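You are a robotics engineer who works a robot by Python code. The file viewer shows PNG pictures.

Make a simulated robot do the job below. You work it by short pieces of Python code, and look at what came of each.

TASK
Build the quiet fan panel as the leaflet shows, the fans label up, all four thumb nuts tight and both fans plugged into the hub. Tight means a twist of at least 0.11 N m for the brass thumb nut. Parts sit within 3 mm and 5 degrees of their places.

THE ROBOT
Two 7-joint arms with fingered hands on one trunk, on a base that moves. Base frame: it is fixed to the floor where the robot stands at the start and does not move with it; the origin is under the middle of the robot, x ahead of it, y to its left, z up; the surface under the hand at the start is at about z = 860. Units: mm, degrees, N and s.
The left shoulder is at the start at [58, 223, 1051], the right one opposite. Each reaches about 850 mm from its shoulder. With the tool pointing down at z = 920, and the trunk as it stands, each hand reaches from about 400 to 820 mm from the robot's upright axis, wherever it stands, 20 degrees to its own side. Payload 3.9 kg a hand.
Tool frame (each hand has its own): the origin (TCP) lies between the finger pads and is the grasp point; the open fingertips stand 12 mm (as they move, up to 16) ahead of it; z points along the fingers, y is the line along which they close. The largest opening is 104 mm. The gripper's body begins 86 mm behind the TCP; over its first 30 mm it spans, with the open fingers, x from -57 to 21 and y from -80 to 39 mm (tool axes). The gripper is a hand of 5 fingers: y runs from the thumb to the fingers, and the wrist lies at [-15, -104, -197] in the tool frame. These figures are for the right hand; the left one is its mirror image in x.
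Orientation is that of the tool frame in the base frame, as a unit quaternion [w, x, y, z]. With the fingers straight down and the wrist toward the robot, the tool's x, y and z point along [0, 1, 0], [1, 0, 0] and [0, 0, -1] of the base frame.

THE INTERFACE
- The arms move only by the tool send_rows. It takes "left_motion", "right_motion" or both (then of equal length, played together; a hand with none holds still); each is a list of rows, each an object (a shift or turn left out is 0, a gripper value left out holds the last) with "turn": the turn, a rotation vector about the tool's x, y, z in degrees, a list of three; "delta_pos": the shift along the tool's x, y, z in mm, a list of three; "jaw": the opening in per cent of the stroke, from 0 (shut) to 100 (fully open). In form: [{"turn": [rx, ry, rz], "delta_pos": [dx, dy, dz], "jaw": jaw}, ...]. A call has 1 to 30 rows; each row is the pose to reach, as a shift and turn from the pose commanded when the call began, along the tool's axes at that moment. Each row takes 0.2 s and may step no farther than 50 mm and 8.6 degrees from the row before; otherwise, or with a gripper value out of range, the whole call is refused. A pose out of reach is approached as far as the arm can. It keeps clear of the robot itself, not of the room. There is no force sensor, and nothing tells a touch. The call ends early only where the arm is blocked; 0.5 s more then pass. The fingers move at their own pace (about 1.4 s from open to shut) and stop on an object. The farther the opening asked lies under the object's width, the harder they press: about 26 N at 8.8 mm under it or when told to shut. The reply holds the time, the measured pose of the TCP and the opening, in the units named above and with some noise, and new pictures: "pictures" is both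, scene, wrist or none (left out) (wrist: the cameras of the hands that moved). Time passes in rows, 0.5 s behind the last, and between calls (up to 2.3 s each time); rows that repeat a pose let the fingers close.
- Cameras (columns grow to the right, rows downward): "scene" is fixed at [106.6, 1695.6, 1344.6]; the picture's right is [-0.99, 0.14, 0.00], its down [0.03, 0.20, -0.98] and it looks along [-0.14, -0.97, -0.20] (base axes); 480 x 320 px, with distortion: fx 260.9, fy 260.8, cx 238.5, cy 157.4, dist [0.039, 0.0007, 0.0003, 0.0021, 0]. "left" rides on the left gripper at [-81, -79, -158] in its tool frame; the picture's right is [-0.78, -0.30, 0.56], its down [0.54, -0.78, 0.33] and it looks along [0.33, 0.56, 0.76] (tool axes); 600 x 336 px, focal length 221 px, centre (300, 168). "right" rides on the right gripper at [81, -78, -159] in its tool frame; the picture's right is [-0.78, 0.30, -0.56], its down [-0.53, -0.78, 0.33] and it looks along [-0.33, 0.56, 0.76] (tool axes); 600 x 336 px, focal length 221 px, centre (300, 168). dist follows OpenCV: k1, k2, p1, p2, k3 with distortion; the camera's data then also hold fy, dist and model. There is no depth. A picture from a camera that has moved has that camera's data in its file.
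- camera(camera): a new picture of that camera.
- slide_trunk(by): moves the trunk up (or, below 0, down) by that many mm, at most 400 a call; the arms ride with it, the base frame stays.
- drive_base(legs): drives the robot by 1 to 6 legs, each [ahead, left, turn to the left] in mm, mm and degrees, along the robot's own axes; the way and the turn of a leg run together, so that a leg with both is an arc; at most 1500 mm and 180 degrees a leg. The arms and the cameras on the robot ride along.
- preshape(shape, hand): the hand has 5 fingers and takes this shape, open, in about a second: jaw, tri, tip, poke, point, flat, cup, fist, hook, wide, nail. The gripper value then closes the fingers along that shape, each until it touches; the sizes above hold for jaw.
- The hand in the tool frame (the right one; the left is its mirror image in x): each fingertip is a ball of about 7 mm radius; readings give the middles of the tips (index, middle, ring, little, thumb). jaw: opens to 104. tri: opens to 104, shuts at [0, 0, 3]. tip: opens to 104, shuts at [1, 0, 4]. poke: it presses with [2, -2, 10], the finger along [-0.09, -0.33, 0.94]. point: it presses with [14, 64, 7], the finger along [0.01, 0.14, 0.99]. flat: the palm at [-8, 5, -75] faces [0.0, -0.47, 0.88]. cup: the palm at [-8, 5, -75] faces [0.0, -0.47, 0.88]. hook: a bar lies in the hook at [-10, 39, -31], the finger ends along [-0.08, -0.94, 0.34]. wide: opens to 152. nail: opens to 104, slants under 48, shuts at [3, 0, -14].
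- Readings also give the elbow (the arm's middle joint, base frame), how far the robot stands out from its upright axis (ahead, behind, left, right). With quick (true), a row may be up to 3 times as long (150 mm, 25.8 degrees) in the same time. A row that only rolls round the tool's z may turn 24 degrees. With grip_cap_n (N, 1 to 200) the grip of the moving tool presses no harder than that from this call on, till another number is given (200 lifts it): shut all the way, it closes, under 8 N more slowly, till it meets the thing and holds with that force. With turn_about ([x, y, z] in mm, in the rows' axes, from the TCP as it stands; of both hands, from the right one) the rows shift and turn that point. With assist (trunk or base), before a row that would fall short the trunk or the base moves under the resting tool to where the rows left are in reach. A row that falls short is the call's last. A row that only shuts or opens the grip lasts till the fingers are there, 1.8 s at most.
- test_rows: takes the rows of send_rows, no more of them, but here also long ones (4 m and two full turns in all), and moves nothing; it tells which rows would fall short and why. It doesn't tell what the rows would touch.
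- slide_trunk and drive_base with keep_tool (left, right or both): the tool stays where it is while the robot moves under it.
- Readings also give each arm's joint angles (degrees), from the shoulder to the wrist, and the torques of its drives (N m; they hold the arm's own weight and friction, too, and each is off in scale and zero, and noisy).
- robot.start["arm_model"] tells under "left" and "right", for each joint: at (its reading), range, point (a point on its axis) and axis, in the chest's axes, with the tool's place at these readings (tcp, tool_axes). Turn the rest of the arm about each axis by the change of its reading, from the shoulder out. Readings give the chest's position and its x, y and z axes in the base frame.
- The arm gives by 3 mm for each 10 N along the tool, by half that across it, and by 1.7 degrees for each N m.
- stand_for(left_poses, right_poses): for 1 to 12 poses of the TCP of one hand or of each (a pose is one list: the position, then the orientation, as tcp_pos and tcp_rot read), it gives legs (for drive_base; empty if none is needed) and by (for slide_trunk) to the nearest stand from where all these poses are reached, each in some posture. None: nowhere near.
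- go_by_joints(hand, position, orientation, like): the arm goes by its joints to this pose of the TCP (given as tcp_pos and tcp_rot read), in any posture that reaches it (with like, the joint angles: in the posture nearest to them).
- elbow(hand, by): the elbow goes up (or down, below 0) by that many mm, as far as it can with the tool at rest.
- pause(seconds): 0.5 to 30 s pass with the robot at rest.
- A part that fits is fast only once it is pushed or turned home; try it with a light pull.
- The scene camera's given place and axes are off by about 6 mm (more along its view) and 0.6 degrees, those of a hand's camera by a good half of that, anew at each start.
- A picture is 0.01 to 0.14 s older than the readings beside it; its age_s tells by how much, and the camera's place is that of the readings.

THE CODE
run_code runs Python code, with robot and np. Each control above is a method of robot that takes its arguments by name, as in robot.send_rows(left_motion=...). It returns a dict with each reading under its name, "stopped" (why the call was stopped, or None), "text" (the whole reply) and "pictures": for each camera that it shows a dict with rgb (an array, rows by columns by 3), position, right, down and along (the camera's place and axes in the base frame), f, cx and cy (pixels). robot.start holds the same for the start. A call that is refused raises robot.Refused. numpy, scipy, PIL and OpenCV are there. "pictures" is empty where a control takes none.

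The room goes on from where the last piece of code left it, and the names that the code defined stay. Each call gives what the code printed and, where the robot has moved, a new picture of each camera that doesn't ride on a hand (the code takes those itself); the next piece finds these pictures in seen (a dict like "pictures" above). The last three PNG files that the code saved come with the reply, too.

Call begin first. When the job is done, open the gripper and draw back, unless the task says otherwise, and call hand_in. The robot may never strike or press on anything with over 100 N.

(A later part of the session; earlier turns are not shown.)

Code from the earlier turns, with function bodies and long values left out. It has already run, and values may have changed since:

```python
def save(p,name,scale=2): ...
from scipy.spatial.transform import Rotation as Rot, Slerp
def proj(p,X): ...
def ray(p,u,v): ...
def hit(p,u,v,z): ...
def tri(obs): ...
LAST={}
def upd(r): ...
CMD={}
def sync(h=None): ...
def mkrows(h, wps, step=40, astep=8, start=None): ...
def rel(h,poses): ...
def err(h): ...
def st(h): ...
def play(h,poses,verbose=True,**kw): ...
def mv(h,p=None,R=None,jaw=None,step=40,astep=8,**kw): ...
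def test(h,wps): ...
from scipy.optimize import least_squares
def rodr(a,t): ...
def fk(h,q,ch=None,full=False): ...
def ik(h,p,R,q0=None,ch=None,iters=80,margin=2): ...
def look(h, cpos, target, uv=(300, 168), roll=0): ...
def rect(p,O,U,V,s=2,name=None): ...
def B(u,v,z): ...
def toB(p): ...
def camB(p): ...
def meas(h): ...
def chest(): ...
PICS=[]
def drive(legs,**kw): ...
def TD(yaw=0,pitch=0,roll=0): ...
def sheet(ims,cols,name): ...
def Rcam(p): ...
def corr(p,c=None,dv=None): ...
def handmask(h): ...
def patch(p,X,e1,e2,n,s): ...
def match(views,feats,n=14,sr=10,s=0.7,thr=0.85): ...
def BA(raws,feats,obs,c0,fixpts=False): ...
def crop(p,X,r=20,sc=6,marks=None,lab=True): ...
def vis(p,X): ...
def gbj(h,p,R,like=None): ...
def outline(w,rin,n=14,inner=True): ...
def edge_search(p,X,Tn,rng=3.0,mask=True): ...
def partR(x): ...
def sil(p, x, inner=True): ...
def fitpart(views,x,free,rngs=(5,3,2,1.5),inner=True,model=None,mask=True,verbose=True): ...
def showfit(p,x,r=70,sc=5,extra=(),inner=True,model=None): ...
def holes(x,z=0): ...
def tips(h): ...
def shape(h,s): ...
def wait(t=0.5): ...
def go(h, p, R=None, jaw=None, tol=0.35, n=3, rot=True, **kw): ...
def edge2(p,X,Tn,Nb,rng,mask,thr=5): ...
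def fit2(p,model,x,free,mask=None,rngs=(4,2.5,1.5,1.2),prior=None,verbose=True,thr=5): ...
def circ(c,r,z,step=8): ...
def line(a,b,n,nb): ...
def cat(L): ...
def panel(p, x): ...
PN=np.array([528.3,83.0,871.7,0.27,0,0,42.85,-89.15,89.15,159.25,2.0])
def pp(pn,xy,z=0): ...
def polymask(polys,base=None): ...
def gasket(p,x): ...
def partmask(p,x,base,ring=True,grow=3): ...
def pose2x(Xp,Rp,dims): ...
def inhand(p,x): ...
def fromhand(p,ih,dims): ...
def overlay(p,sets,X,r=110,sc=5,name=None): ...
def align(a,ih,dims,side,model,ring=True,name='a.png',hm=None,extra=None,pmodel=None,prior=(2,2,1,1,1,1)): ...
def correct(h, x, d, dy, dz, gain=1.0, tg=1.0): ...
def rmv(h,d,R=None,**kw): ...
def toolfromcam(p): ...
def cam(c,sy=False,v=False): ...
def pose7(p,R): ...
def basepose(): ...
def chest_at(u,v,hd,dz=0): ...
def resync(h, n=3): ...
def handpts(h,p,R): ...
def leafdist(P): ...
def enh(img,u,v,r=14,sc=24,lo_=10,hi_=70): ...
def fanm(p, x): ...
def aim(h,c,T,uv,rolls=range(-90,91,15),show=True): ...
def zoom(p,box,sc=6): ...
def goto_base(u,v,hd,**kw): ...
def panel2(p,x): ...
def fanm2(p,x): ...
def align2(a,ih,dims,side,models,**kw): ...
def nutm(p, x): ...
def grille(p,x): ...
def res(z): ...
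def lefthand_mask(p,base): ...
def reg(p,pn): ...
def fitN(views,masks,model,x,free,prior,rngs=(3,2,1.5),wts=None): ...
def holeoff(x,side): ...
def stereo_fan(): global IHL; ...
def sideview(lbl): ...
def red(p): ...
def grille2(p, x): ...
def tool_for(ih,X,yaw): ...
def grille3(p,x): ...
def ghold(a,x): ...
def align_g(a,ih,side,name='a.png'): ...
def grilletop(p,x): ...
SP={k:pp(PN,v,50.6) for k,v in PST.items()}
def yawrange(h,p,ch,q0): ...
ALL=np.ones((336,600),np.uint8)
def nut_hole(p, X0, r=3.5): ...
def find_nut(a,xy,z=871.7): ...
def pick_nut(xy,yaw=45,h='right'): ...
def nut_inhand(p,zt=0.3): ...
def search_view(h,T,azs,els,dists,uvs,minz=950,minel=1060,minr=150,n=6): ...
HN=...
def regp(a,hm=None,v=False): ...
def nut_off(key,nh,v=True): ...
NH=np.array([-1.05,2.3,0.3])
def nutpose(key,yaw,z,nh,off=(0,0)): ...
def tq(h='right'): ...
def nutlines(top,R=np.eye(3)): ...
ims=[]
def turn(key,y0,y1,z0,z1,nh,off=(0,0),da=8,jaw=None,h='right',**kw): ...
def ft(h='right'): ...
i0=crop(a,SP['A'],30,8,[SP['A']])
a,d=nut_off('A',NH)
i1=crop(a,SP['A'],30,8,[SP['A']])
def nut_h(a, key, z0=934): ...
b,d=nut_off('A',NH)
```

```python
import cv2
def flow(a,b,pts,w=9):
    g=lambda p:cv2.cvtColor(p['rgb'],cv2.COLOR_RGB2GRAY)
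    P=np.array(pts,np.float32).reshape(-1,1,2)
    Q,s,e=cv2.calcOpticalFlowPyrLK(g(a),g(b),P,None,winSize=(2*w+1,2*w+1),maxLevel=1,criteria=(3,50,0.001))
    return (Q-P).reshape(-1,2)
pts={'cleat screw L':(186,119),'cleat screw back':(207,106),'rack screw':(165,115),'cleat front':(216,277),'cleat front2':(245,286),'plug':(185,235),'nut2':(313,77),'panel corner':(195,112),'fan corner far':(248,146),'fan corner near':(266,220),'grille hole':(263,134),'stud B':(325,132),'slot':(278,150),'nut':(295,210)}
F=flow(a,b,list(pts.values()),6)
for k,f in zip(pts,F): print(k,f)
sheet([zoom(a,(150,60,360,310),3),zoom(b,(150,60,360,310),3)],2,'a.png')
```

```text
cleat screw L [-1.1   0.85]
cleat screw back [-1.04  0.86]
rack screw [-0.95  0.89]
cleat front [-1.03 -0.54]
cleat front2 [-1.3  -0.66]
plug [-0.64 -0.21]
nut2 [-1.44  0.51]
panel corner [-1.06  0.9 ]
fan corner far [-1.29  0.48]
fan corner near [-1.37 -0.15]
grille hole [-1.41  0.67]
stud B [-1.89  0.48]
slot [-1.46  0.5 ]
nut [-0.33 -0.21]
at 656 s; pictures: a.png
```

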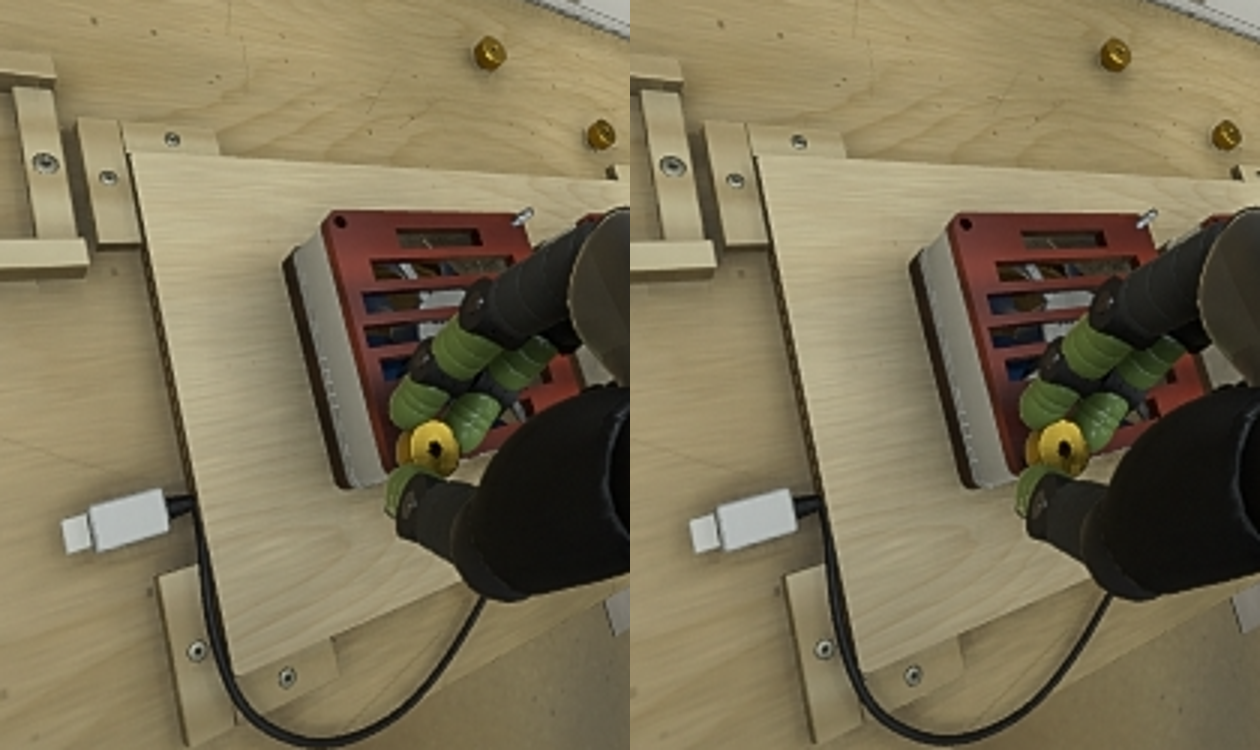

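```python
def state(key,z0=None,show=True):
    a=regp(cam('right')); tp,tR=a['tool']; ih,uv=nut_inhand(a); X=tp+tR@ih
    h,miss,_=nut_h(a,key,tp[2]-0.3)
    if show: print('pic',a['id'],'cmdz %.1f'%CMD['right'][0][2],'tool-cmd',tp-CMD['right'][0],'ih',ih[:2],'uv %.2f %.2f'%uv,'nut-stud',X-SP[key]-[0,0,12],'axis-h %.1f miss %.1f'%(h,miss),'ft',ft())
    return a
ims=[]
rmv('right',[0.9,-1.0,0],verbose=False); a=state('A'); ims.append(crop(a,SP['A'],25,8))
for dz in (2,1.5,1.5,1.5):
    rmv('right',[0,0,-dz],step=1,verbose=False); a=state('A'); print('   tq',tq()); ims.append(crop(a,SP['A'],25,8))
sheet(ims,3,'a.png')
```

```text
pic 205 cmdz 935.1 tool-cmd [-1.46  1.12  0.18] ih [-1.06  1.05] uv 295.03 210.86 nut-stud [-1.53  0.91  0.68] axis-h 933.6 miss 1.5 ft [  8.8  10.3   2.8  -9.5  12.4   3.3   0.3 -13.4   2.9]
pic 206 cmdz 933.1 tool-cmd [-1.65  1.55  1.12] ih [-1.    1.32] uv 295.07 210.56 nut-stud [-1.48  1.22 -0.37] axis-h 932.1 miss 1.4 ft [  9.2  10.9   2.6  -9.5  12.4   3.3   0.3 -13.4   2.9]
   tq [12.43  0.17  6.06 -0.58 -0.19 -0.15 -0.15]
pic 207 cmdz 931.6 tool-cmd [-1.14  1.07  0.61] ih [-0.94  1.14] uv 294.95 210.70 nut-stud [-1.05  0.9  -2.39] axis-h 930.5 miss 1.0 ft [  9.2  10.9   2.6  -9.5  12.4   3.3   0.3 -13.4   2.9]
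   tq [13.38  1.41  5.77 -0.45 -0.65 -0.36 -0.01]
pic 208 cmdz 930.1 tool-cmd [-0.91  0.84  0.83] ih [-0.94  1.14] uv 294.96 210.71 nut-stud [-0.84  0.67 -3.66] axis-h 929.6 miss 0.8 ft [  8.   10.3   3.6  -9.5  12.4   3.3   1.2 -13.1   3.2]
   tq [13.27  1.5   6.15 -0.66 -0.61 -0.41 -0.07]
pic 209 cmdz 928.6 tool-cmd [-0.87  0.55  0.26] ih [-1.17  1.5 ] uv 295.29 210.47 nut-stud [-0.67 -0.04 -5.73] axis-h 928.6 miss 0.7 ft [  8.   10.3   3.6  -9.5  12.4   3.3   0.2 -12.8   2. ]
   tq [13.8   0.8   5.63 -0.56 -0.56 -0.59 -0.06]
at 660 s; pictures: scene, a.png
```

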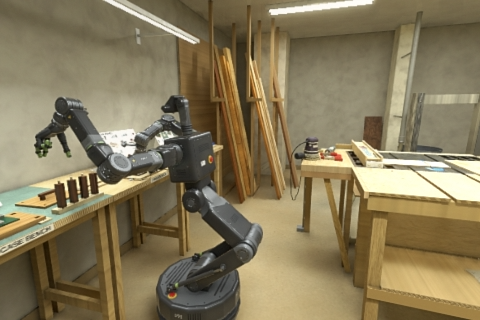

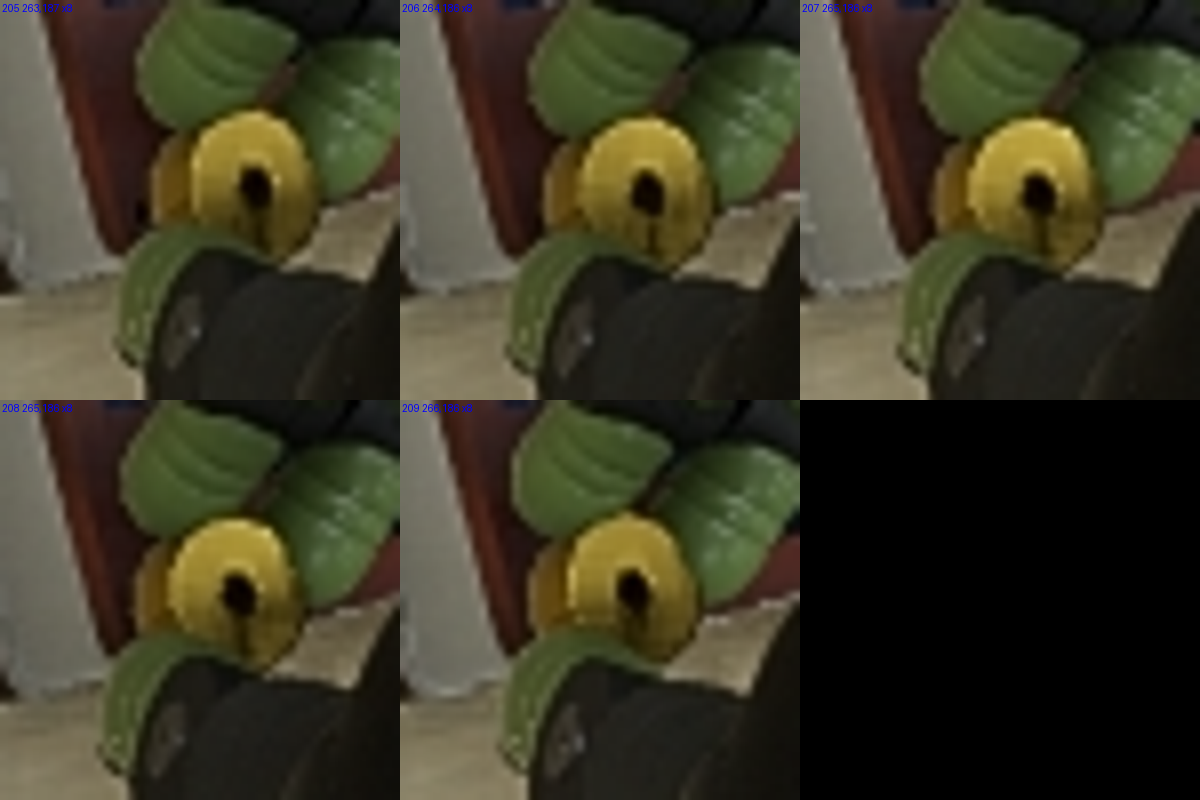

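```python
ims=[]
rmv('right',[-0.8,0.7,0],verbose=False); a=state('A'); ims.append(crop(a,SP['A'],25,8))
for dz in (1.2,1.2):
    rmv('right',[0,0,-dz],step=1,verbose=False); a=state('A'); print('   tq',tq()); ims.append(crop(a,SP['A'],25,8))
sheet(ims,3,'a.png')
```

```text
pic 210 cmdz 928.6 tool-cmd [-0.59  0.36  0.33] ih [-1.27  1.65] uv 295.43 210.37 nut-stud [-1.13  0.31 -5.66] axis-h 928.1 miss 1.1 ft [  8.2  10.7   4.7  -9.5  12.4   3.3   0.2 -12.8   2. ]
pic 211 cmdz 927.4 tool-cmd [-0.16  0.73  0.55] ih [-1.34  1.68] uv 295.50 210.38 nut-stud [-0.73  0.61 -6.64] axis-h 926.7 miss 0.7 ft [  7.9  11.7   4.1  -8.8  13.5   4.1  -0.1 -12.8   3.9]
   tq [13.84  0.1   5.92  0.02 -0.26 -0.08 -0.08]
pic 212 cmdz 926.2 tool-cmd [-0.42  0.83  0.7 ] ih [-1.47  2.46] uv 295.89 209.66 nut-stud [-0.47  0.1  -7.68] axis-h 926.4 miss 0.5 ft [  8.8  10.9   4.9  -9.6  13.6   2.5  -1.3 -12.3   2.1]
   tq [12.6  -0.63  6.14 -0.44 -0.31  0.26 -0.15]
at 662 s; pictures: scene, a.png
```

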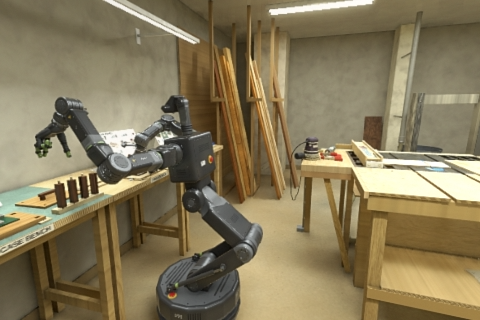

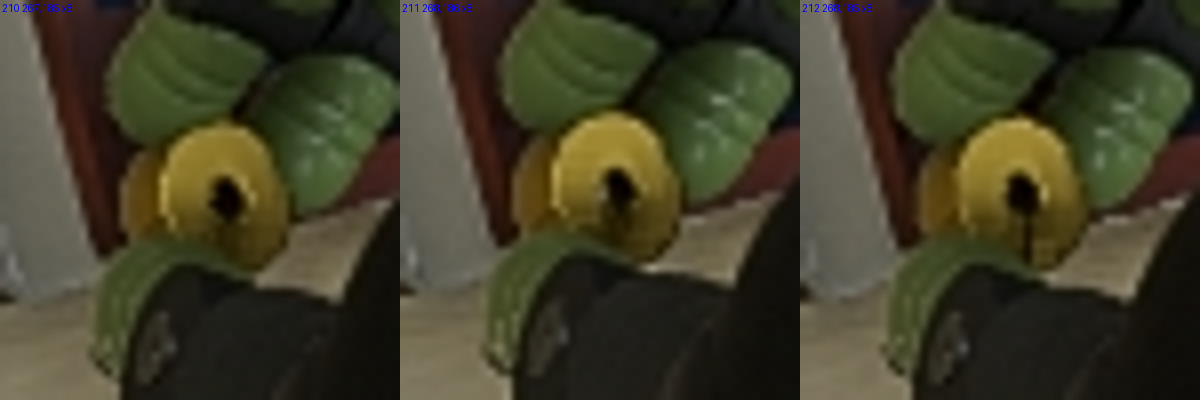

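```python
ims=[]
rmv('right',[0,0,0.8],verbose=False)
mv('right',jaw=28,verbose=False); wait(0.5)
NH=np.array([-1.1,2.6,0.3])
p,R=nutpose('A',-40,927.5,NH); mv('right',p,R,verbose=False)
a=state('A'); ims.append(crop(a,SP['A'],30,8)); AA=[a]
for y0,y1 in ((-40,30),(30,100)):
    turn('A',y0,y1,927.5,927.5,NH,verbose=False); a=state('A'); ims.append(crop(a,SP['A'],30,8)); AA.append(a)
sheet(ims,3,'a.png')
```

```text
pic 213 cmdz 927.5 tool-cmd [-0.53  0.86  0.93] ih [-0.96  2.56] uv 295.47 209.28 nut-stud [-0.48  0.98 -6.15] axis-h 926.7 miss 0.4 ft [  9.   22.6   4.1  -9.1  22.2   4.6  -0.3 -22.9   2.1]
pic 214 cmdz 927.5 tool-cmd [-0.2  -0.26 -0.29] ih [-0.67  2.66] uv 295.25 209.02 nut-stud [-0.37  0.16 -7.38] axis-h 926.4 miss 0.1 ft [  9.   22.6   4.1  -9.1  22.2   4.6  -0.3 -22.9   2.1]
pic 215 cmdz 927.5 tool-cmd [-0.02 -0.58  0.59] ih [-0.46  2.93] uv 295.16 208.65 nut-stud [-0.7  -0.36 -6.51] axis-h 926.8 miss 0.3 ft [  9.   22.6   4.1  -9.1  22.2   4.6  -0.3 -22.9   2.1]
at 670 s; pictures: scene, a.png
```

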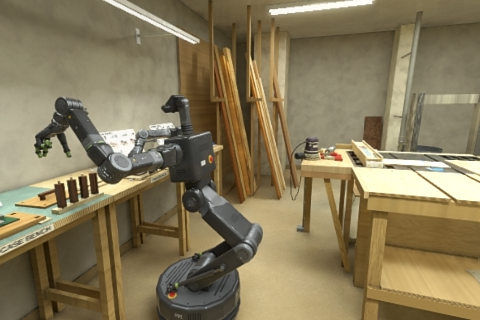

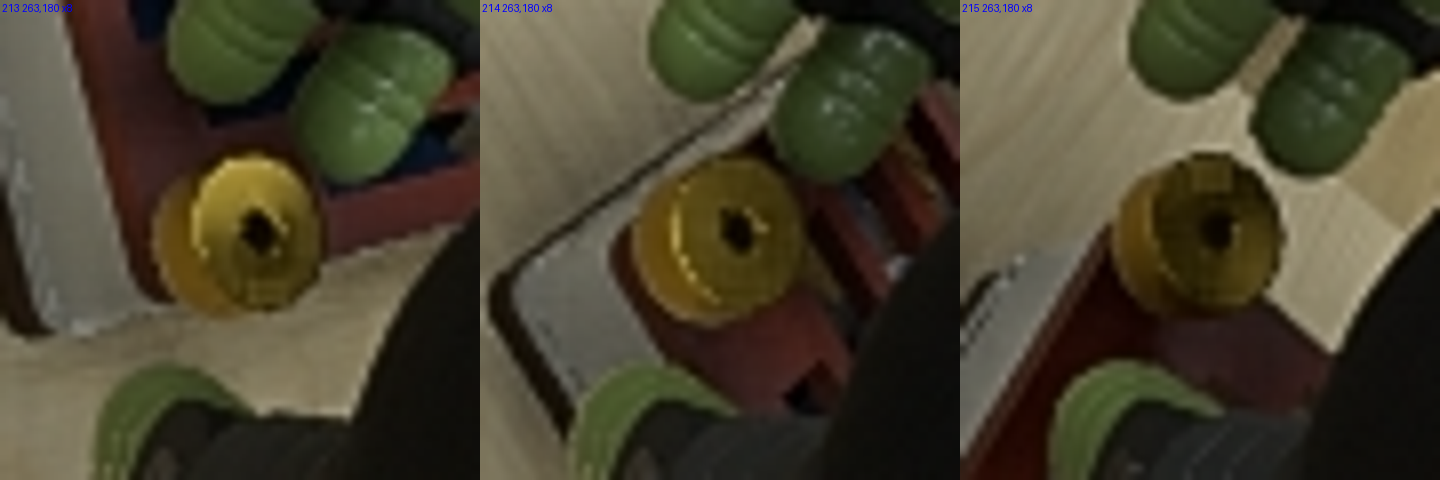

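```python
def stroke(key,z,y0=100,y1=-40,jaw=7,dz=0.4,press=0.6,seg=2,back=True,cap=200):
    p,R=nutpose(key,y0,z+0.3,NH); mv('right',p,R,verbose=False)
    mv('right',jaw=jaw,grip_cap_n=cap,verbose=False); wait(0.5); print('  grip',ft(),tq()[4:])
    ys=np.linspace(y0,y1,seg+1); zs=np.linspace(z+0.3-press,z+0.3-press-dz,seg+1)
    for i in range(seg):
        ok=turn(key,ys[i],ys[i+1],zs[i],zs[i+1],NH,verbose=False); print('  yaw',ys[i+1],ft(),tq()[4:],'aerr',err('right')[1])
        if not ok: return None
    g=cam('right')
    mv('right',jaw=26,verbose=False); wait(0.5)
    p,R=nutpose(key,y1,z+0.8,NH); mv('right',p,R,verbose=False)
    hs=[]; a=regp(cam('right')); hs.append(nut_h(a,key,z)[0])
    if back:
        ym=(y0+y1)/2
        for ya,yb in ((y1,ym),(ym,y0)):
            turn(key,ya,yb,z+0.8,z+0.8,NH,verbose=False); a=regp(cam('right')); hs.append(nut_h(a,key,z)[0])
    print('heights',np.round(hs,2),'mean %.2f'%np.mean(hs),'t',LAST['time_s'])
    return np.mean(hs),g,a
r1=stroke('A',926.6); r2=stroke('A',r1[0])
sheet([crop(x,SP['A'],30,8) for x in (r1[1],r1[2],r2[1],r2[2])],2,'a.png')
```

```text
grip [  9.   10.7   4.4  -9.3  13.2   4.    0.3 -12.3   2.7] [ 0.36  0.56 -0.08]
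  yaw 30.0 [  9.   10.7   4.4  -9.3  13.2   4.    0.6 -12.4   2.1] [-0.59  0.47 -0.09] aerr [-0.03 -0.47 -0.22]
  yaw -40.0 [  8.   11.1   4.   -9.3  13.2   4.    0.3 -12.2   1.5] [-0.42 -0.04  0.07] aerr [-0.2  -0.3  -0.29]
heights [926.6  926.05 926.23] mean 926.29 t 685.7
  grip [  9.1  12.    2.9  -8.4  12.6   2.4  -0.6 -12.2   2.7] [ 0.64  0.83 -0.05]
  yaw 30.0 [  7.3  11.8   3.9  -8.5  13.2   2.7  -0.9 -11.4   1.1] [-0.14  0.19 -0.06] aerr [-0.36 -0.37  0.11]
  yaw -40.0 [  9.1  12.3   2.9  -9.2  12.2   3.9  -0.8 -10.9   1.3] [-0.63 -0.36 -0.1 ] aerr [-0.27 -0.21 -0.04]
heights [926.26 926.01 926.41] mean 926.22 t 699.7
at 700 s; pictures: scene, a.png
```

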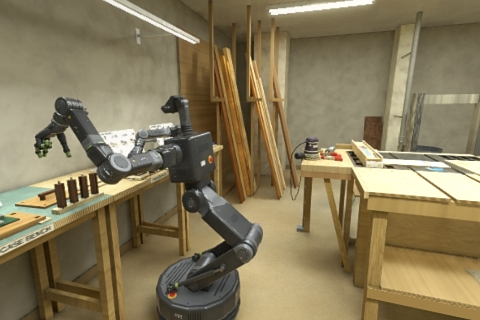

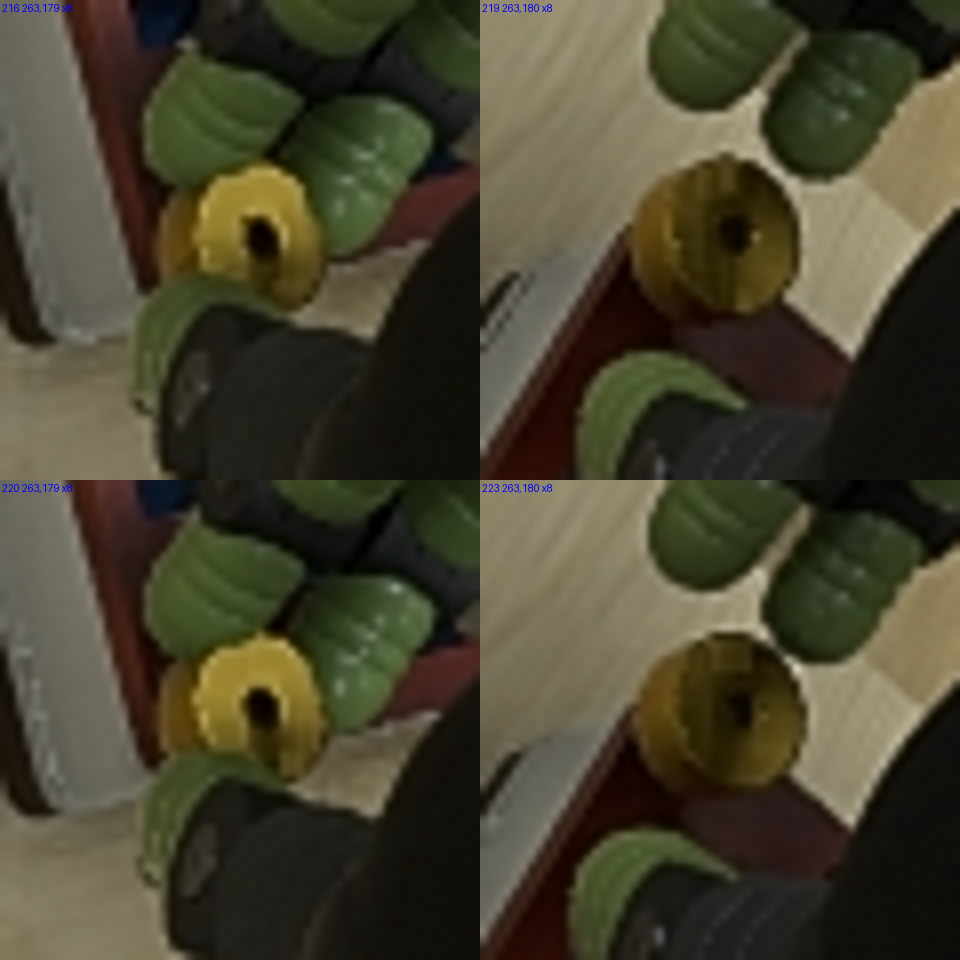

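```python
z=926.1; RR=[]
for i in range(4):
    r=stroke('A',z); RR.append(r); z=max(min(r[0],z),925.0)
sheet([crop(r[1],SP['A'],30,8) for r in RR],2,'a.png')
```

```text
grip [  9.4  11.    3.8  -9.9  13.8   3.9   0.8 -12.    2.5] [ 0.2   0.53 -0.14]
  yaw 30.0 [  9.2  10.1   3.2  -8.9  14.9   4.   -0.3 -11.3   1.6] [-0.74 -0.47 -0.17] aerr [-0.1  -0.33  0.03]
  yaw -40.0 [  9.6   9.5   2.7  -8.6  14.3   4.1   0.  -11.8   2.1] [ 0.12 -1.35 -0.25] aerr [-0.31 -0.53 -0.18]
heights [925.83 925.97 925.81] mean 925.87 t 713.9
  grip [  8.9  12.3   4.5  -9.   13.6   4.1  -0.8 -12.    3.1] [ 0.66  1.04 -0.1 ]
  yaw 30.0 [  8.7  13.8   4.1  -8.7  14.2   4.5   0.2 -11.3   2.9] [-0.16  0.11 -0.14] aerr [-0.25 -0.4   0.19]
  yaw -40.0 [  7.6  12.5   4.2  -9.2  13.5   4.4   0.2 -11.3   2.9] [-0.07 -0.44 -0.18] aerr [-0.18 -0.14  0.07]
heights [925.59 924.76 925.45] mean 925.27 t 729.9
  grip [  9.2  10.6   5.1  -8.   13.5   4.7   0.2 -12.4   1.9] [ 0.26  0.5  -0.05]
  yaw 30.0 [  9.   10.3   3.8  -8.   13.5   4.7   0.2 -12.4   1.9] [-0.43  0.29 -0.1 ] aerr [-0.17 -0.55  0.11]
  yaw -40.0 [  9.1  11.3   3.8  -8.   13.5   4.7   0.1 -11.6   2.4] [-0.28 -0.05 -0.16] aerr [-0.36 -0.28 -0.18]
heights [925.34 925.6  925.1 ] mean 925.35 t 745.4
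  grip [  8.9  11.6   3.4 -10.5  12.7   4.6   0.1 -10.6   2.2] [ 0.45  0.61 -0.07]
  yaw 30.0 [  8.9  11.6   3.4  -8.4  13.6   4.2  -1.7 -10.2   2. ] [-0.64  0.29 -0.03] aerr [ 0.04 -0.25 -0.22]
  yaw -40.0 [  8.9  11.6   3.4  -8.4  13.6   4.2  -1.7 -10.2   2. ] [-0.9  -0.18  0.01] aerr [-0.45 -0.35 -0.18]
heights [925.95 924.93 925.56] mean 925.48 t 759.8
at 760 s; pictures: scene, a.png
```

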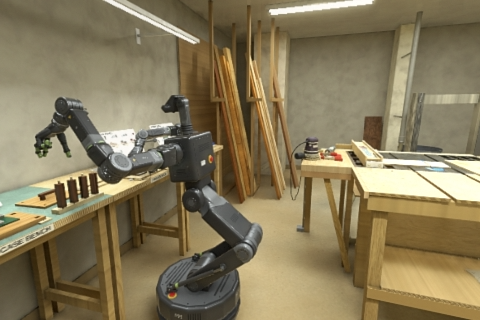

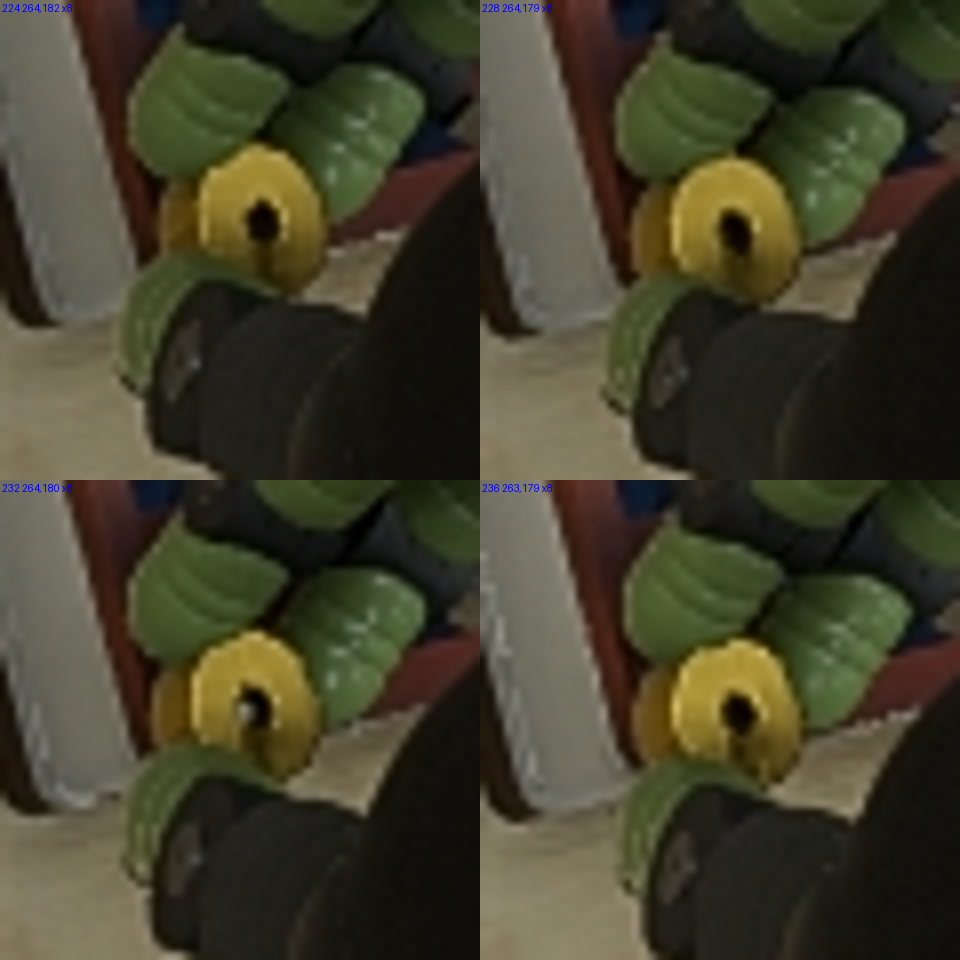

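```python
def nut_z(a,key,z0):
    def m(p,x):
        R=partR(x); c=R.T@(p['position']-x[:3])
        X,T,N=circ((0,0),x[6],0,10); v=((c[:2]-X[:,:2])*N[:,:2]).sum(1)>0
        X=X.copy(); X[v,2]=-x[8]; return X@R.T+x[:3],T@R.T,0*N
    x=fit2(a,m,[*SP[key][:2],z0,0,0,0,8.9,2,7.5],[0,1],mask=ALL,rngs=(2.5,1.5,1.2),prior=[3,3],verbose=False)
    d=x[:3]-a['position']; d/=np.linalg.norm(d); c=a['position']
    s=((SP[key][:2]-c[:2])@d[:2])/(d[:2]@d[:2]); return (c+s*d)[2]
for i0 in range(213,240,1):
    if i0<216 or (i0-216)%4:
        q=regp(PICS[i0]); print(i0,'%.2f'%nut_z(q,'A',925.8),end='; ')
def tipcent(p):
    im=p['rgb'].astype(float); G=(im[...,1]-np.maximum(im[...,0],im[...,2]))/(im[...,1]+10)
    m=np.clip((G-0.03)/0.08,0,1); out=[]
    for (u0,v0,u1,v1) in [(272,183,297,206),(297,190,322,216),(270,210,296,238)]:
        w=m[v0:v1,u0:u1]; vs,us=np.mgrid[v0:v1,u0:u1]; out+= [(us*w).sum()/w.sum(),(vs*w).sum()/w.sum()]
    return np.array(out)
print()
for i in range(216,240,4): print(i,tipcent(PICS[i]))
def stroke2(key,z,y0=100,y1=-40,jaw=7,dz=0.2,press=0.4,seg=4,back=True,cap=200):
    p,R=nutpose(key,y0,z+0.3,NH); mv('right',p,R,verbose=False)
    mv('right',jaw=jaw,grip_cap_n=cap,verbose=False); wait(0.5); G=[cam('right')]; print('  grip',tipcent(G[-1]),ft(),tq()[4:])
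    ys=np.linspace(y0,y1,seg+1); zs=np.linspace(z+0.3-press,z+0.3-press-dz,seg+1)
    for i in range(seg):
        ok=turn(key,ys[i],ys[i+1],zs[i],zs[i+1],NH,verbose=False); G.append(cam('right')); print('  yaw',ys[i+1],tipcent(G[-1]),ft(),tq()[4:],'aerr',err('right')[1])
        if not ok: return None
    mv('right',jaw=26,verbose=False); wait(0.5)
    p,R=nutpose(key,y1,z+1,NH); mv('right',p,R,verbose=False)
    hs=[]; a=regp(cam('right')); hs.append(nut_z(a,key,z))
    if back:
        ym=(y0+y1)/2
        for ya,yb in ((y1,ym),(ym,y0)):
            turn(key,ya,yb,z+1,z+1,NH,verbose=False); a=regp(cam('right')); hs.append(nut_z(a,key,z))
    print('heights',np.round(hs,2),'mean %.2f'%np.mean(hs),'t',LAST['time_s'])
    return np.mean(hs),G,a
RR=[stroke2('A',925.1) for i in range(2)]
sheet([zoom(g,(265,175,330,240),4) for r in RR for g in r[1]],5,'a.png')
```

```text
213 926.02; 214 925.87; 215 926.66; 217 925.91; 218 925.31; 219 926.12; 221 925.81; 222 925.31; 223 925.92; 225 925.31; 226 925.32; 227 925.56; 229 925.14; 230 923.71; 231 925.24; 233 924.75; 234 924.25; 235 924.95; 237 924.74; 238 923.88; 239 924.80; 
216 [289.33 193.08 307.13 197.13 285.57 218.25]
220 [289.48 191.96 307.89 197.08 287.77 216.82]
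224 [288.92 194.52 307.   196.61 285.97 218.6 ]
228 [289.29 192.4  307.34 196.57 284.02 219.02]
232 [288.72 193.23 307.96 197.3  286.94 217.43]
236 [289.37 192.27 306.92 196.85 286.46 218.11]
  grip [288.76 193.14 306.62 197.37 286.02 218.63] [  8.7  11.3   4.1  -9.2  12.5   3.6  -0.3 -11.9   2.4] [ 0.36  0.57 -0.07]
  yaw 65.0 [288.45 194.04 306.37 196.68 286.57 218.96] [  9.   10.    4.6  -9.2  13.8   4.1  -0.3 -11.9   2.4] [-0.28  0.42 -0.09] aerr [ 0.   -0.11  0.2 ]
  yaw 30.0 [288.08 194.08 307.28 197.24 286.66 218.81] [  8.4   9.8   3.6  -9.2  13.8   4.1  -0.3 -11.9   2.4] [-0.5  -0.15 -0.18] aerr [-0.1  -0.33  0.19]
  yaw -5.0 [288.33 194.37 306.81 197.25 286.05 218.74] [  8.9   8.4   2.5  -9.2  13.8   4.1  -0.3 -11.9   2.4] [-0.18 -0.84 -0.21] aerr [ 0.06 -0.32  0.  ]
  yaw -40.0 [288.52 194.5  306.6  196.9  285.32 218.87] [  8.6   8.9   3.9  -9.2  13.8   4.1  -0.3 -11.9   2.4] [ 0.02 -0.21 -0.05] aerr [-0.22 -0.46  0.07]
heights [924.36 923.53 924.53] mean 924.14 t 775.2
  grip [288.49 193.14 307.27 197.71 286.34 217.72] [  9.3  11.7   4.2  -8.4  13.3   3.3   0.4 -10.9   1.9] [ 0.36  0.86 -0.06]
  yaw 65.0 [288.45 193.45 307.17 197.34 287.22 218.84] [  9.3  11.7   4.2  -8.4  14.8   3.2  -1.5 -10.8   2.6] [ 0.    0.54 -0.05] aerr [ 0.   -0.11  0.1 ]
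  yaw 30.0 [288.72 193.13 306.3  197.53 286.34 219.23] [  9.3  11.7   4.2  -8.4  14.8   3.2  -0.9 -11.9   2.7] [-0.42  0.11 -0.19] aerr [-0.1  -0.33 -0.06]
  yaw -5.0 [288.54 193.44 306.17 197.14 286.18 218.54] [  9.6  10.2   3.7  -8.4  14.8   3.2   0.1 -10.9   2.1] [-0.32 -0.33 -0.08] aerr [-0.07 -0.09  0.  ]
  yaw -40.0 [288.95 193.02 306.31 196.84 287.24 217.56] [  8.7  11.4   4.4  -8.4  13.2   3.3   0.1 -10.9   2.1] [-0.13 -0.07 -0.12] aerr [-0.18 -0.14 -0.29]
heights [924.27 922.5  924.32] mean 923.70 t 790.6
at 791 s; pictures: scene, a.png
```

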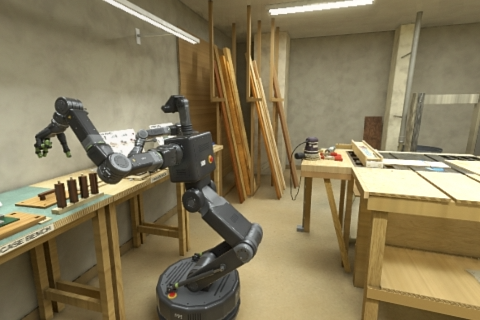

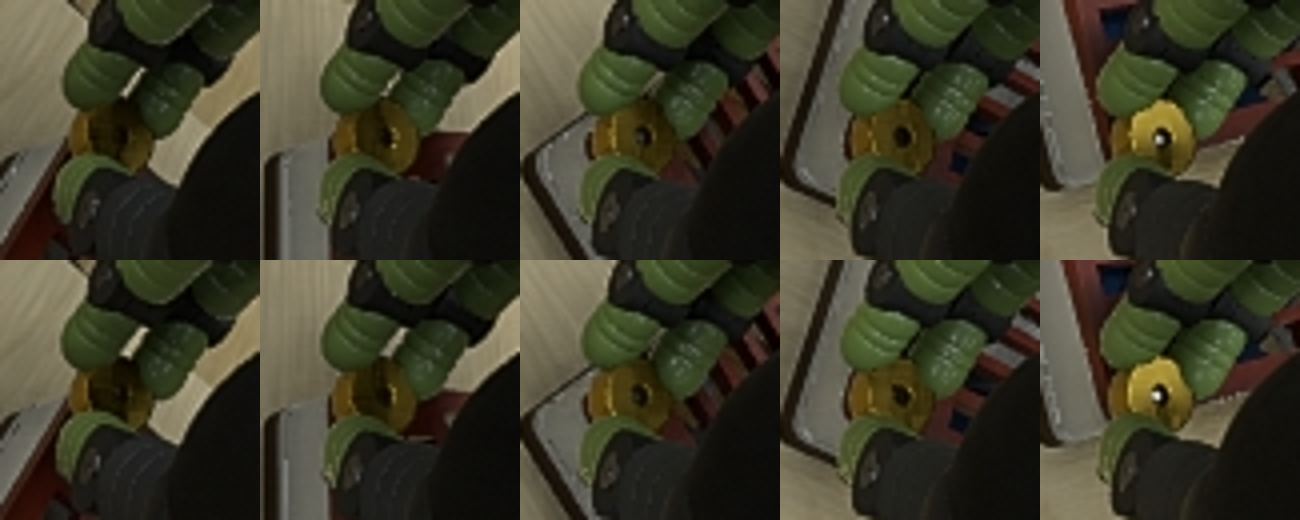

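```python
RR=[stroke2('A',925.1) for i in range(2)]
sheet([zoom(g,(265,175,330,240),4) for r in RR for g in r[1]],5,'a.png')
```

```text
grip [289.5  191.92 306.27 197.75 287.13 217.72] [  8.6  12.7   2.8  -9.1  12.5   4.    0.7 -10.6   2. ] [ 0.57  0.63 -0.03]
  yaw 65.0 [288.96 192.69 306.49 198.18 286.38 219.52] [  9.7  10.6   3.5  -9.1  12.5   4.   -0.6 -11.8   2.1] [ 0.23  0.49 -0.1 ] aerr [-0.34 -0.11  0.2 ]
  yaw 30.0 [289.43 192.7  306.66 197.85 286.82 218.75] [  7.9  10.7   2.8  -9.1  12.6   4.3  -0.5 -12.5   2.2] [-0.51  0.59 -0.05] aerr [-0.17 -0.55  0.11]
  yaw -5.0 [289.32 192.86 305.76 197.44 287.35 218.7 ] [  9.3  11.2   3.7  -8.2  13.1   3.5  -0.4 -11.9   2.2] [-0.49  0.3   0.09] aerr [-0.3  -0.63  0.1 ]
  yaw -40.0 [289.52 192.45 306.86 197.57 286.79 218.13] [  9.   12.1   2.7  -9.2  12.1   4.1   0.2 -12.4   2.5] [-0.58 -0.21  0.03] aerr [-0.38 -0.44  0.07]
heights [923.79 923.31 924.17] mean 923.76 t 806.0
  grip [289.05 191.46 307.5  197.16 286.45 217.46] [  9.4  12.7   3.9 -10.1  14.7   3.4   0.6 -11.    2.1] [ 0.38  0.6  -0.09]
  yaw 65.0 [289.36 192.1  306.91 196.85 286.42 218.64] [  9.5  11.8   2.7  -8.9  15.7   4.1   0.6 -11.    2.1] [-0.07  0.85 -0.11] aerr [-0.11 -0.    0.2 ]
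  yaw 30.0 [289.28 192.47 306.32 196.47 285.54 217.63] [  9.5  11.8   2.7  -8.9  15.7   4.1   0.6 -11.    2.1] [-0.49 -0.24 -0.2 ] aerr [-0.21 -0.29 -0.06]
  yaw -5.0 [289.28 193.29 306.5  196.75 286.71 217.97] [  9.   11.3   3.   -8.9  15.7   4.1  -1.1 -11.9   3.5] [-0.25 -0.9  -0.17] aerr [-0.04 -0.25  0.  ]
  yaw -40.0 [289.45 192.98 306.79 196.7  286.01 218.28] [  9.1  11.1   2.7  -9.7  14.1   3.7  -1.1 -11.9   3.5] [-0.28 -0.89 -0.09] aerr [-0.11 -0.23  0.07]
heights [923.42 922.83 923.59] mean 923.28 t 821.4
at 821 s; pictures: scene, a.png
```

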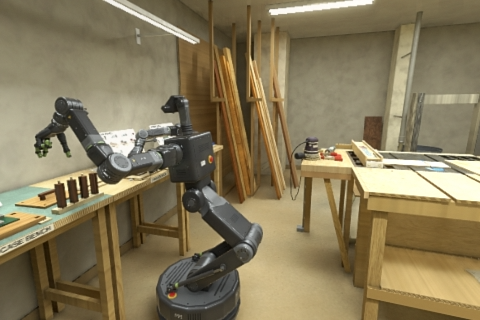

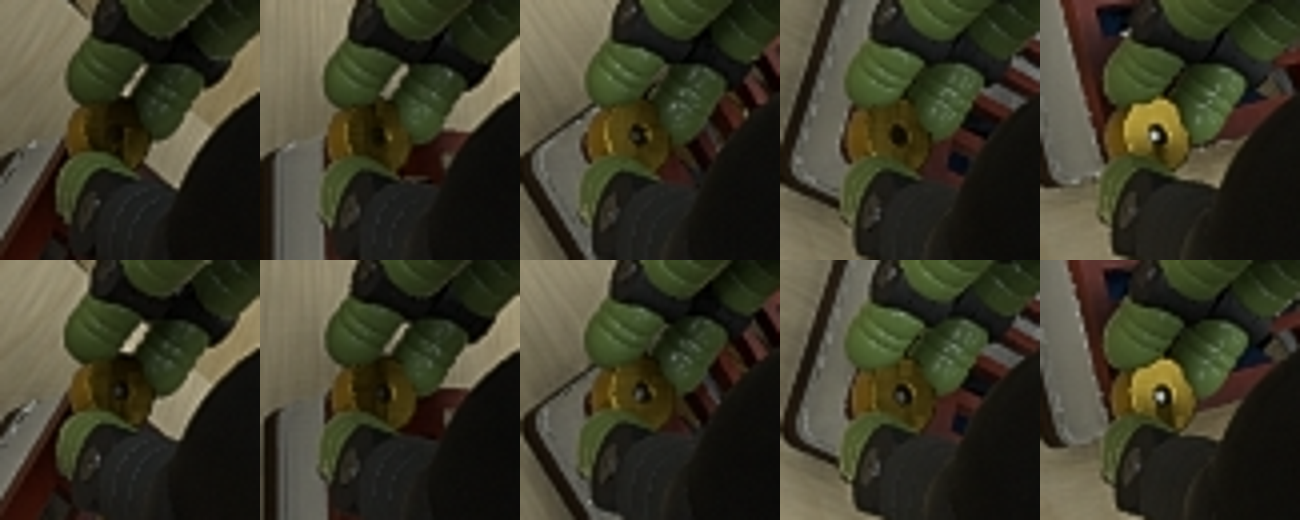

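```python
RR=[stroke2('A',924.6) for i in range(2)]
sheet([zoom(g,(265,175,330,240),4) for r in RR for g in r[1]],5,'a.png')
crop(RR[-1][2],SP['A'],35,10).save('b.png')
```

```text
grip [289.17 192.18 306.96 198.28 286.48 218.92] [  8.9  12.1   4.3  -9.1  12.    3.4  -1.  -11.8   1.8] [ 0.2   0.54 -0.11]
  yaw 65.0 [288.5  194.19 307.53 197.71 286.23 218.37] [  9.5   9.9   4.4  -9.3  12.8   3.4   0.2 -10.6   1.7] [-0.37  0.59 -0.12] aerr [ 0.23 -0.46  0.1 ]
  yaw 30.0 [288.97 194.28 305.58 197.39 285.78 220.55] [  7.7  10.2   3.9  -9.3  12.8   3.4  -1.5 -13.5   2.8] [-0.28 -0.37 -0.18] aerr [ 0.3  -0.58  0.35]
  yaw -5.0 [288.91 193.64 305.82 197.37 284.89 220.19] [  8.6  10.5   3.6  -7.8  12.3   4.4   0.5 -12.6   2.4] [ 0.06 -0.5  -0.19] aerr [ 0.08 -0.48  0.1 ]
  yaw -40.0 [288.65 195.69 305.99 196.93 285.67 219.42] [  8.8   7.6   2.9  -8.2  13.4   4.5   0.3 -11.4   1.4] [ 0.69 -1.1  -0.19] aerr [-0.15 -0.55  0.18]
heights [923.53 923.15 923.71] mean 923.46 t 837.3
  grip [288.27 192.49 306.4  197.79 285.3  218.84] [  9.3  11.2   3.9  -8.5  12.6   3.9  -0.1 -11.5   3.2] [ 0.49  0.59 -0.09]
  yaw 65.0 [288.43 195.15 306.67 196.56 286.55 218.69] [  8.4   9.    3.1  -9.4  14.5   3.7  -1.  -10.4   1.9] [-0.58  0.52 -0.15] aerr [ 0.   -0.11  0.1 ]
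  yaw 30.0 [289.01 196.74 305.63 196.1  286.62 217.32] [  8.5   7.6   2.3  -7.7  16.4   4.4   0.1 -10.6   1.6] [-1.05 -1.4  -0.24] aerr [ 0.37 -0.36  0.27]
  yaw -5.0 [288.26 194.23 306.58 196.58 284.17 218.96] [  8.6   9.6   4.2  -9.1  15.6   3.8  -0.2 -12.6   3. ] [-0.35 -1.03 -0.17] aerr [ 0.21 -0.7   0.16]
  yaw -40.0 [288.88 193.92 306.68 196.69 283.97 219.89] [  9.2  10.5   4.3  -9.5  13.6   3.4  -0.2 -12.6   3. ] [ 0.27 -0.56 -0.12] aerr [ 0.03 -0.41 -0.18]
heights [923.14 923.16 923.64] mean 923.31 t 852.9
at 853 s; pictures: scene, a.png, b.png
```

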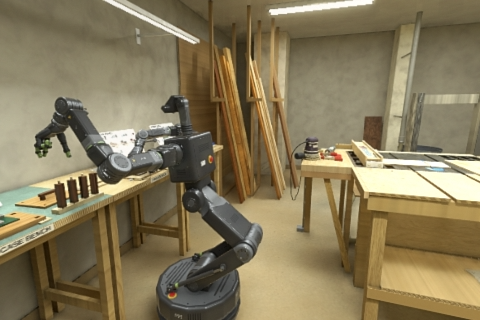

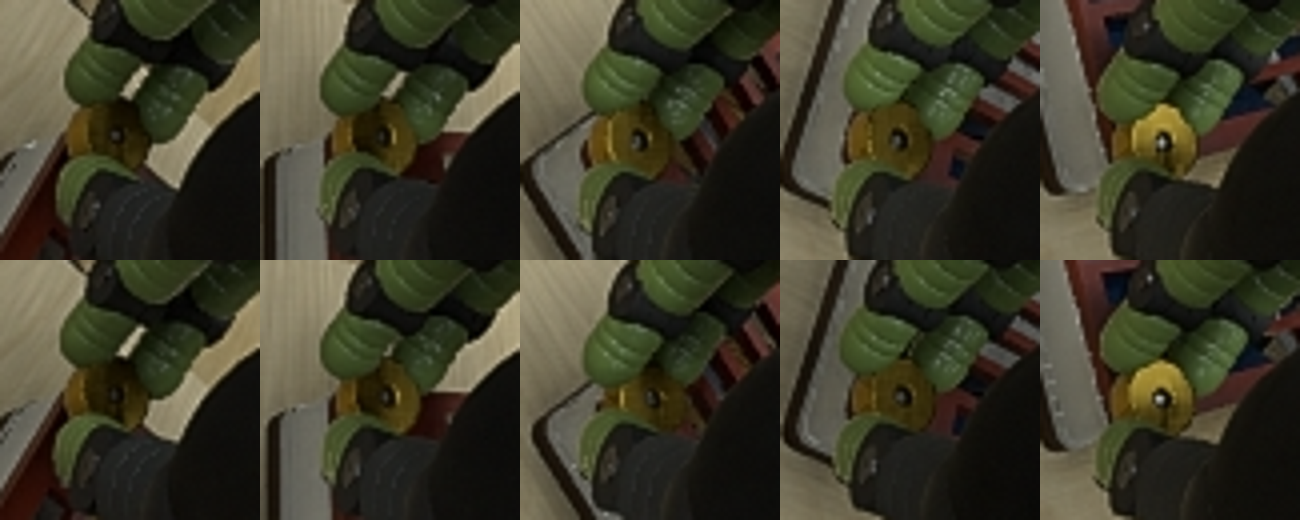

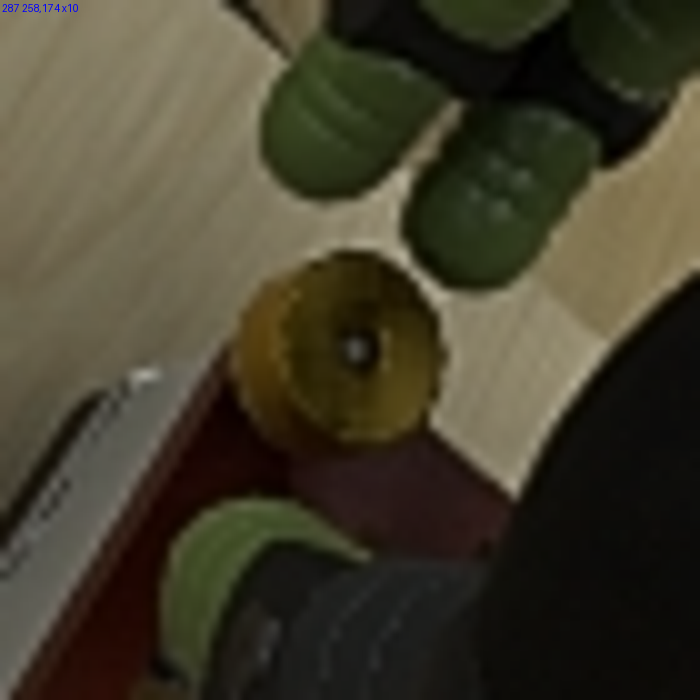

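```python
def depth_guess(a,P):
    # world points for pixels: try the planes grille top / panel / bench
    out=[]
    for u,v in P:
        X=hit(a,u,v,912.7); ok=False
        for c in ((528,149),(528.6,17)):
            if abs(X[0]-c[0])<46 and abs(X[1]-c[1])<46: out.append(X); ok=True; break
        if ok: continue
        X=hit(a,u,v,871.7)
        if abs(X[0]-PN[0])<105 and abs(X[1]-PN[1])<175: out.append(X); continue
        X=hit(a,u,v,859.7)
        if 403<X[0]<760 and ray(a,u,v)[2]<0: out.append(X); continue
        d=ray(a,u,v); out.append(a['position']+d*(1200 if X[0]<403 else 450))
    return np.array(out)
def relpose(a,b):
    g=lambda p:cv2.cvtColor(p['rgb'],cv2.COLOR_RGB2GRAY)
    m=(np.array(HN if not isinstance(HN,dict) else HN['right'])>0).astype(np.uint8); m=cv2.erode(m,np.ones((15,15),np.uint8))
    P=cv2.goodFeaturesToTrack(g(a),400,0.01,5,mask=m)
    Q,s,e=cv2.calcOpticalFlowPyrLK(g(a),g(b),P,None,winSize=(13,13),maxLevel=1,criteria=(3,50,0.001))
    P=P.reshape(-1,2)[s[:,0]>0]+.5; Q=Q.reshape(-1,2)[s[:,0]>0]+.5
    X=depth_guess(a,P); c=a['tool'][0]
    def res(x): 
        Rm=Rot.from_rotvec(x[3:],degrees=True).as_matrix()
        return (proj(a,(X-c-x[:3])@Rm+c)-Q).ravel()
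    s=least_squares(res,np.zeros(6),loss='cauchy',f_scale=0.08)
    return s.x,np.median(abs(s.fun)),len(P)   # motion of the hand from a to b (shift of TCP, turn in bench axes)
print(np.array(HN).shape,np.array(HN).mean())
def tighten(key,z,y0=80,y1=10,seg=2):
    p,R=nutpose(key,y0,z+0.6,NH); mv('right',p,R,verbose=False)
    mv('right',jaw=0,grip_cap_n=200,verbose=False); wait(0.7); G=[cam('right')]; print('  grip',tipcent(G[-1]),ft(),tq()[4:],LAST['right_finger_gap'])
    ys=np.linspace(y0,y1,seg+1)
    for i in range(seg):
        ok=turn(key,ys[i],ys[i+1],z+0.2,z+0.2,NH,da=5,verbose=False); G.append(cam('right')); print('  yaw',ys[i+1],tipcent(G[-1]),ft(),tq()[4:],'aerr',err('right')[1])
    mv('right',jaw=26,verbose=False); wait(0.7); G.append(cam('right')); print('  open',tq()[4:],'release motion',relpose(G[-2],G[-1]))
    return G
turn('A',100,80,925.6,925.6,NH,verbose=False)
G=tighten('A',924.2)
sheet([zoom(g,(265,175,330,240),5) for g in G],4,'a.png')
```

```text
(336, 600) 0.7819543650793651
  grip [288.09 195.53 307.82 198.48 284.07 217.02] [  8.8   7.7   3.8  -8.2  14.7   4.8   1.4 -11.2   1.9] [-0.19  0.78 -0.18] 6.4
  yaw 45.0 [288.48 197.23 306.11 196.17 289.01 218.85] [  8.1   5.1   2.6  -8.5  15.7   5.7  -3.6 -10.7   1.1] [-0.89 -0.12 -0.07] aerr [-0.17 -0.32  0.11]
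  yaw 10.0 [285.87 193.55 311.91 197.94 294.   214.67] [ 13.    8.    4.3 -11.2   6.9   3.6   9.7   3.8  -1.8] [ 1.25 -1.6  -0.36] aerr [ 0.35 -0.83  0.21]
  open [-0.69  0.08 -0.07] release motion (array([-2.94, -2.03, -1.12, -0.49,  0.79, -0.4 ]), np.float64(0.14221380154771168), 340)
at 863 s; pictures: scene, a.png
```

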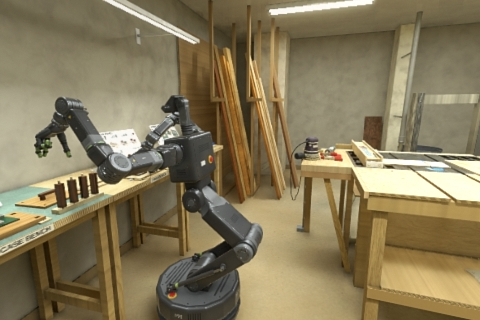

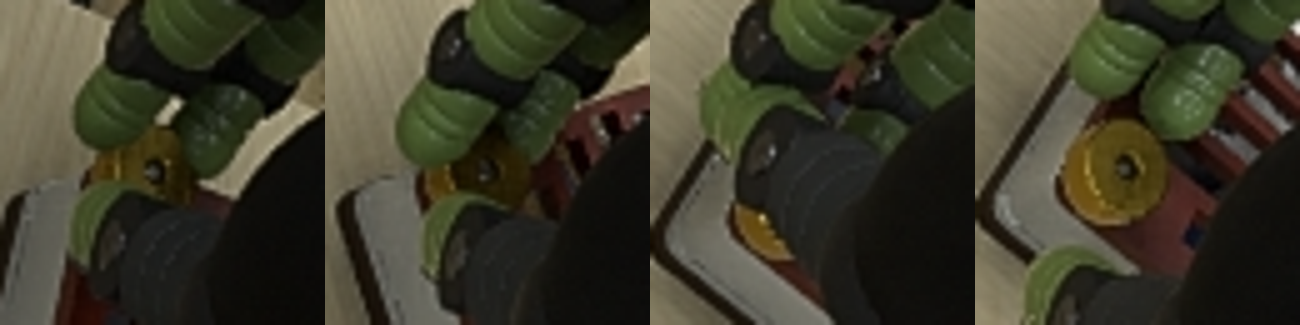

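```python
GC=np.array([-1.1,2.3,3.2]); PITCH=5
def npose(key,yaw,zc,off=(0,0)):
    R=TD(yaw,PITCH); return np.array([SP[key][0]+off[0],SP[key][1]+off[1],zc])-R@GC,R
def turn2(key,y0,y1,z0,z1,da=8,jaw=None,off=(0,0),**kw):
    n=max(1,int(np.ceil(abs(y1-y0)/da))); P=[]
    for i in range(1,n+1):
        t=i/n; p,R=npose(key,y0+(y1-y0)*t,z0+(z1-z0)*t,off); P.append((p,R,jaw))
    return play('right',P,verbose=False,**kw)
def tighten(key,zc,y0=70,dy=(15,15,15),jaw=2):
    mv('right',*npose(key,y0,zc),verbose=False)
    G=[cam('right')]
    mv('right',jaw=jaw,grip_cap_n=200,verbose=False); wait(0.7); G.append(cam('right')); print('  grip',ft(),tq()[4:],LAST['right_finger_gap'],relpose(G[0],G[1])[0])
    y=y0
    for d in dy:
        ok=turn2(key,y,y-d,zc,zc,da=5); y-=d; G.append(cam('right')); print('  yaw',y,ft(),tq()[4:],'aerr',err('right')[1])
        if ft()[7]>-7: print('thumb slips'); break
    mv('right',jaw=26,verbose=False); wait(0.7); G.append(cam('right')); print('  open',tq()[4:],'release motion',relpose(G[-2],G[-1]))
    return G,y
mv('right',*npose('A',10,921.5),verbose=False); turn2('A',10,70,921.5,921)
G,y=tighten('A',919.8)
sheet([zoom(g,(265,175,330,240),5) for g in G],3,'a.png')
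```

```text
grip [ 8.9  4.9  2.7 -9.  13.9  3.1  6.5 -5.1  1.4] [-1.09  0.68 -0.35] 7.1 [-3.36  2.08 -1.38 -0.04  0.22  0.31]
  yaw 55 [ 8.2  4.3  1.9 -7.8 16.   4.7  3.1 -7.1  1.6] [-1.42 -0.39 -0.38] aerr [ 0.34 -0.3   0.45]
  yaw 40 [ 7.   1.7  1.1 -9.1 16.4  5.1  1.5 -6.9  2.6] [-1.33 -1.78 -0.49] aerr [ 0.46 -0.17  0.47]
thumb slips
  open [-0.5   0.53 -0.1 ] release motion (array([ 3.96, -4.  , -0.94, -0.28, -0.08, -0.56]), np.float64(0.3857706351788579), 248)
at 873 s; pictures: scene, a.png
```

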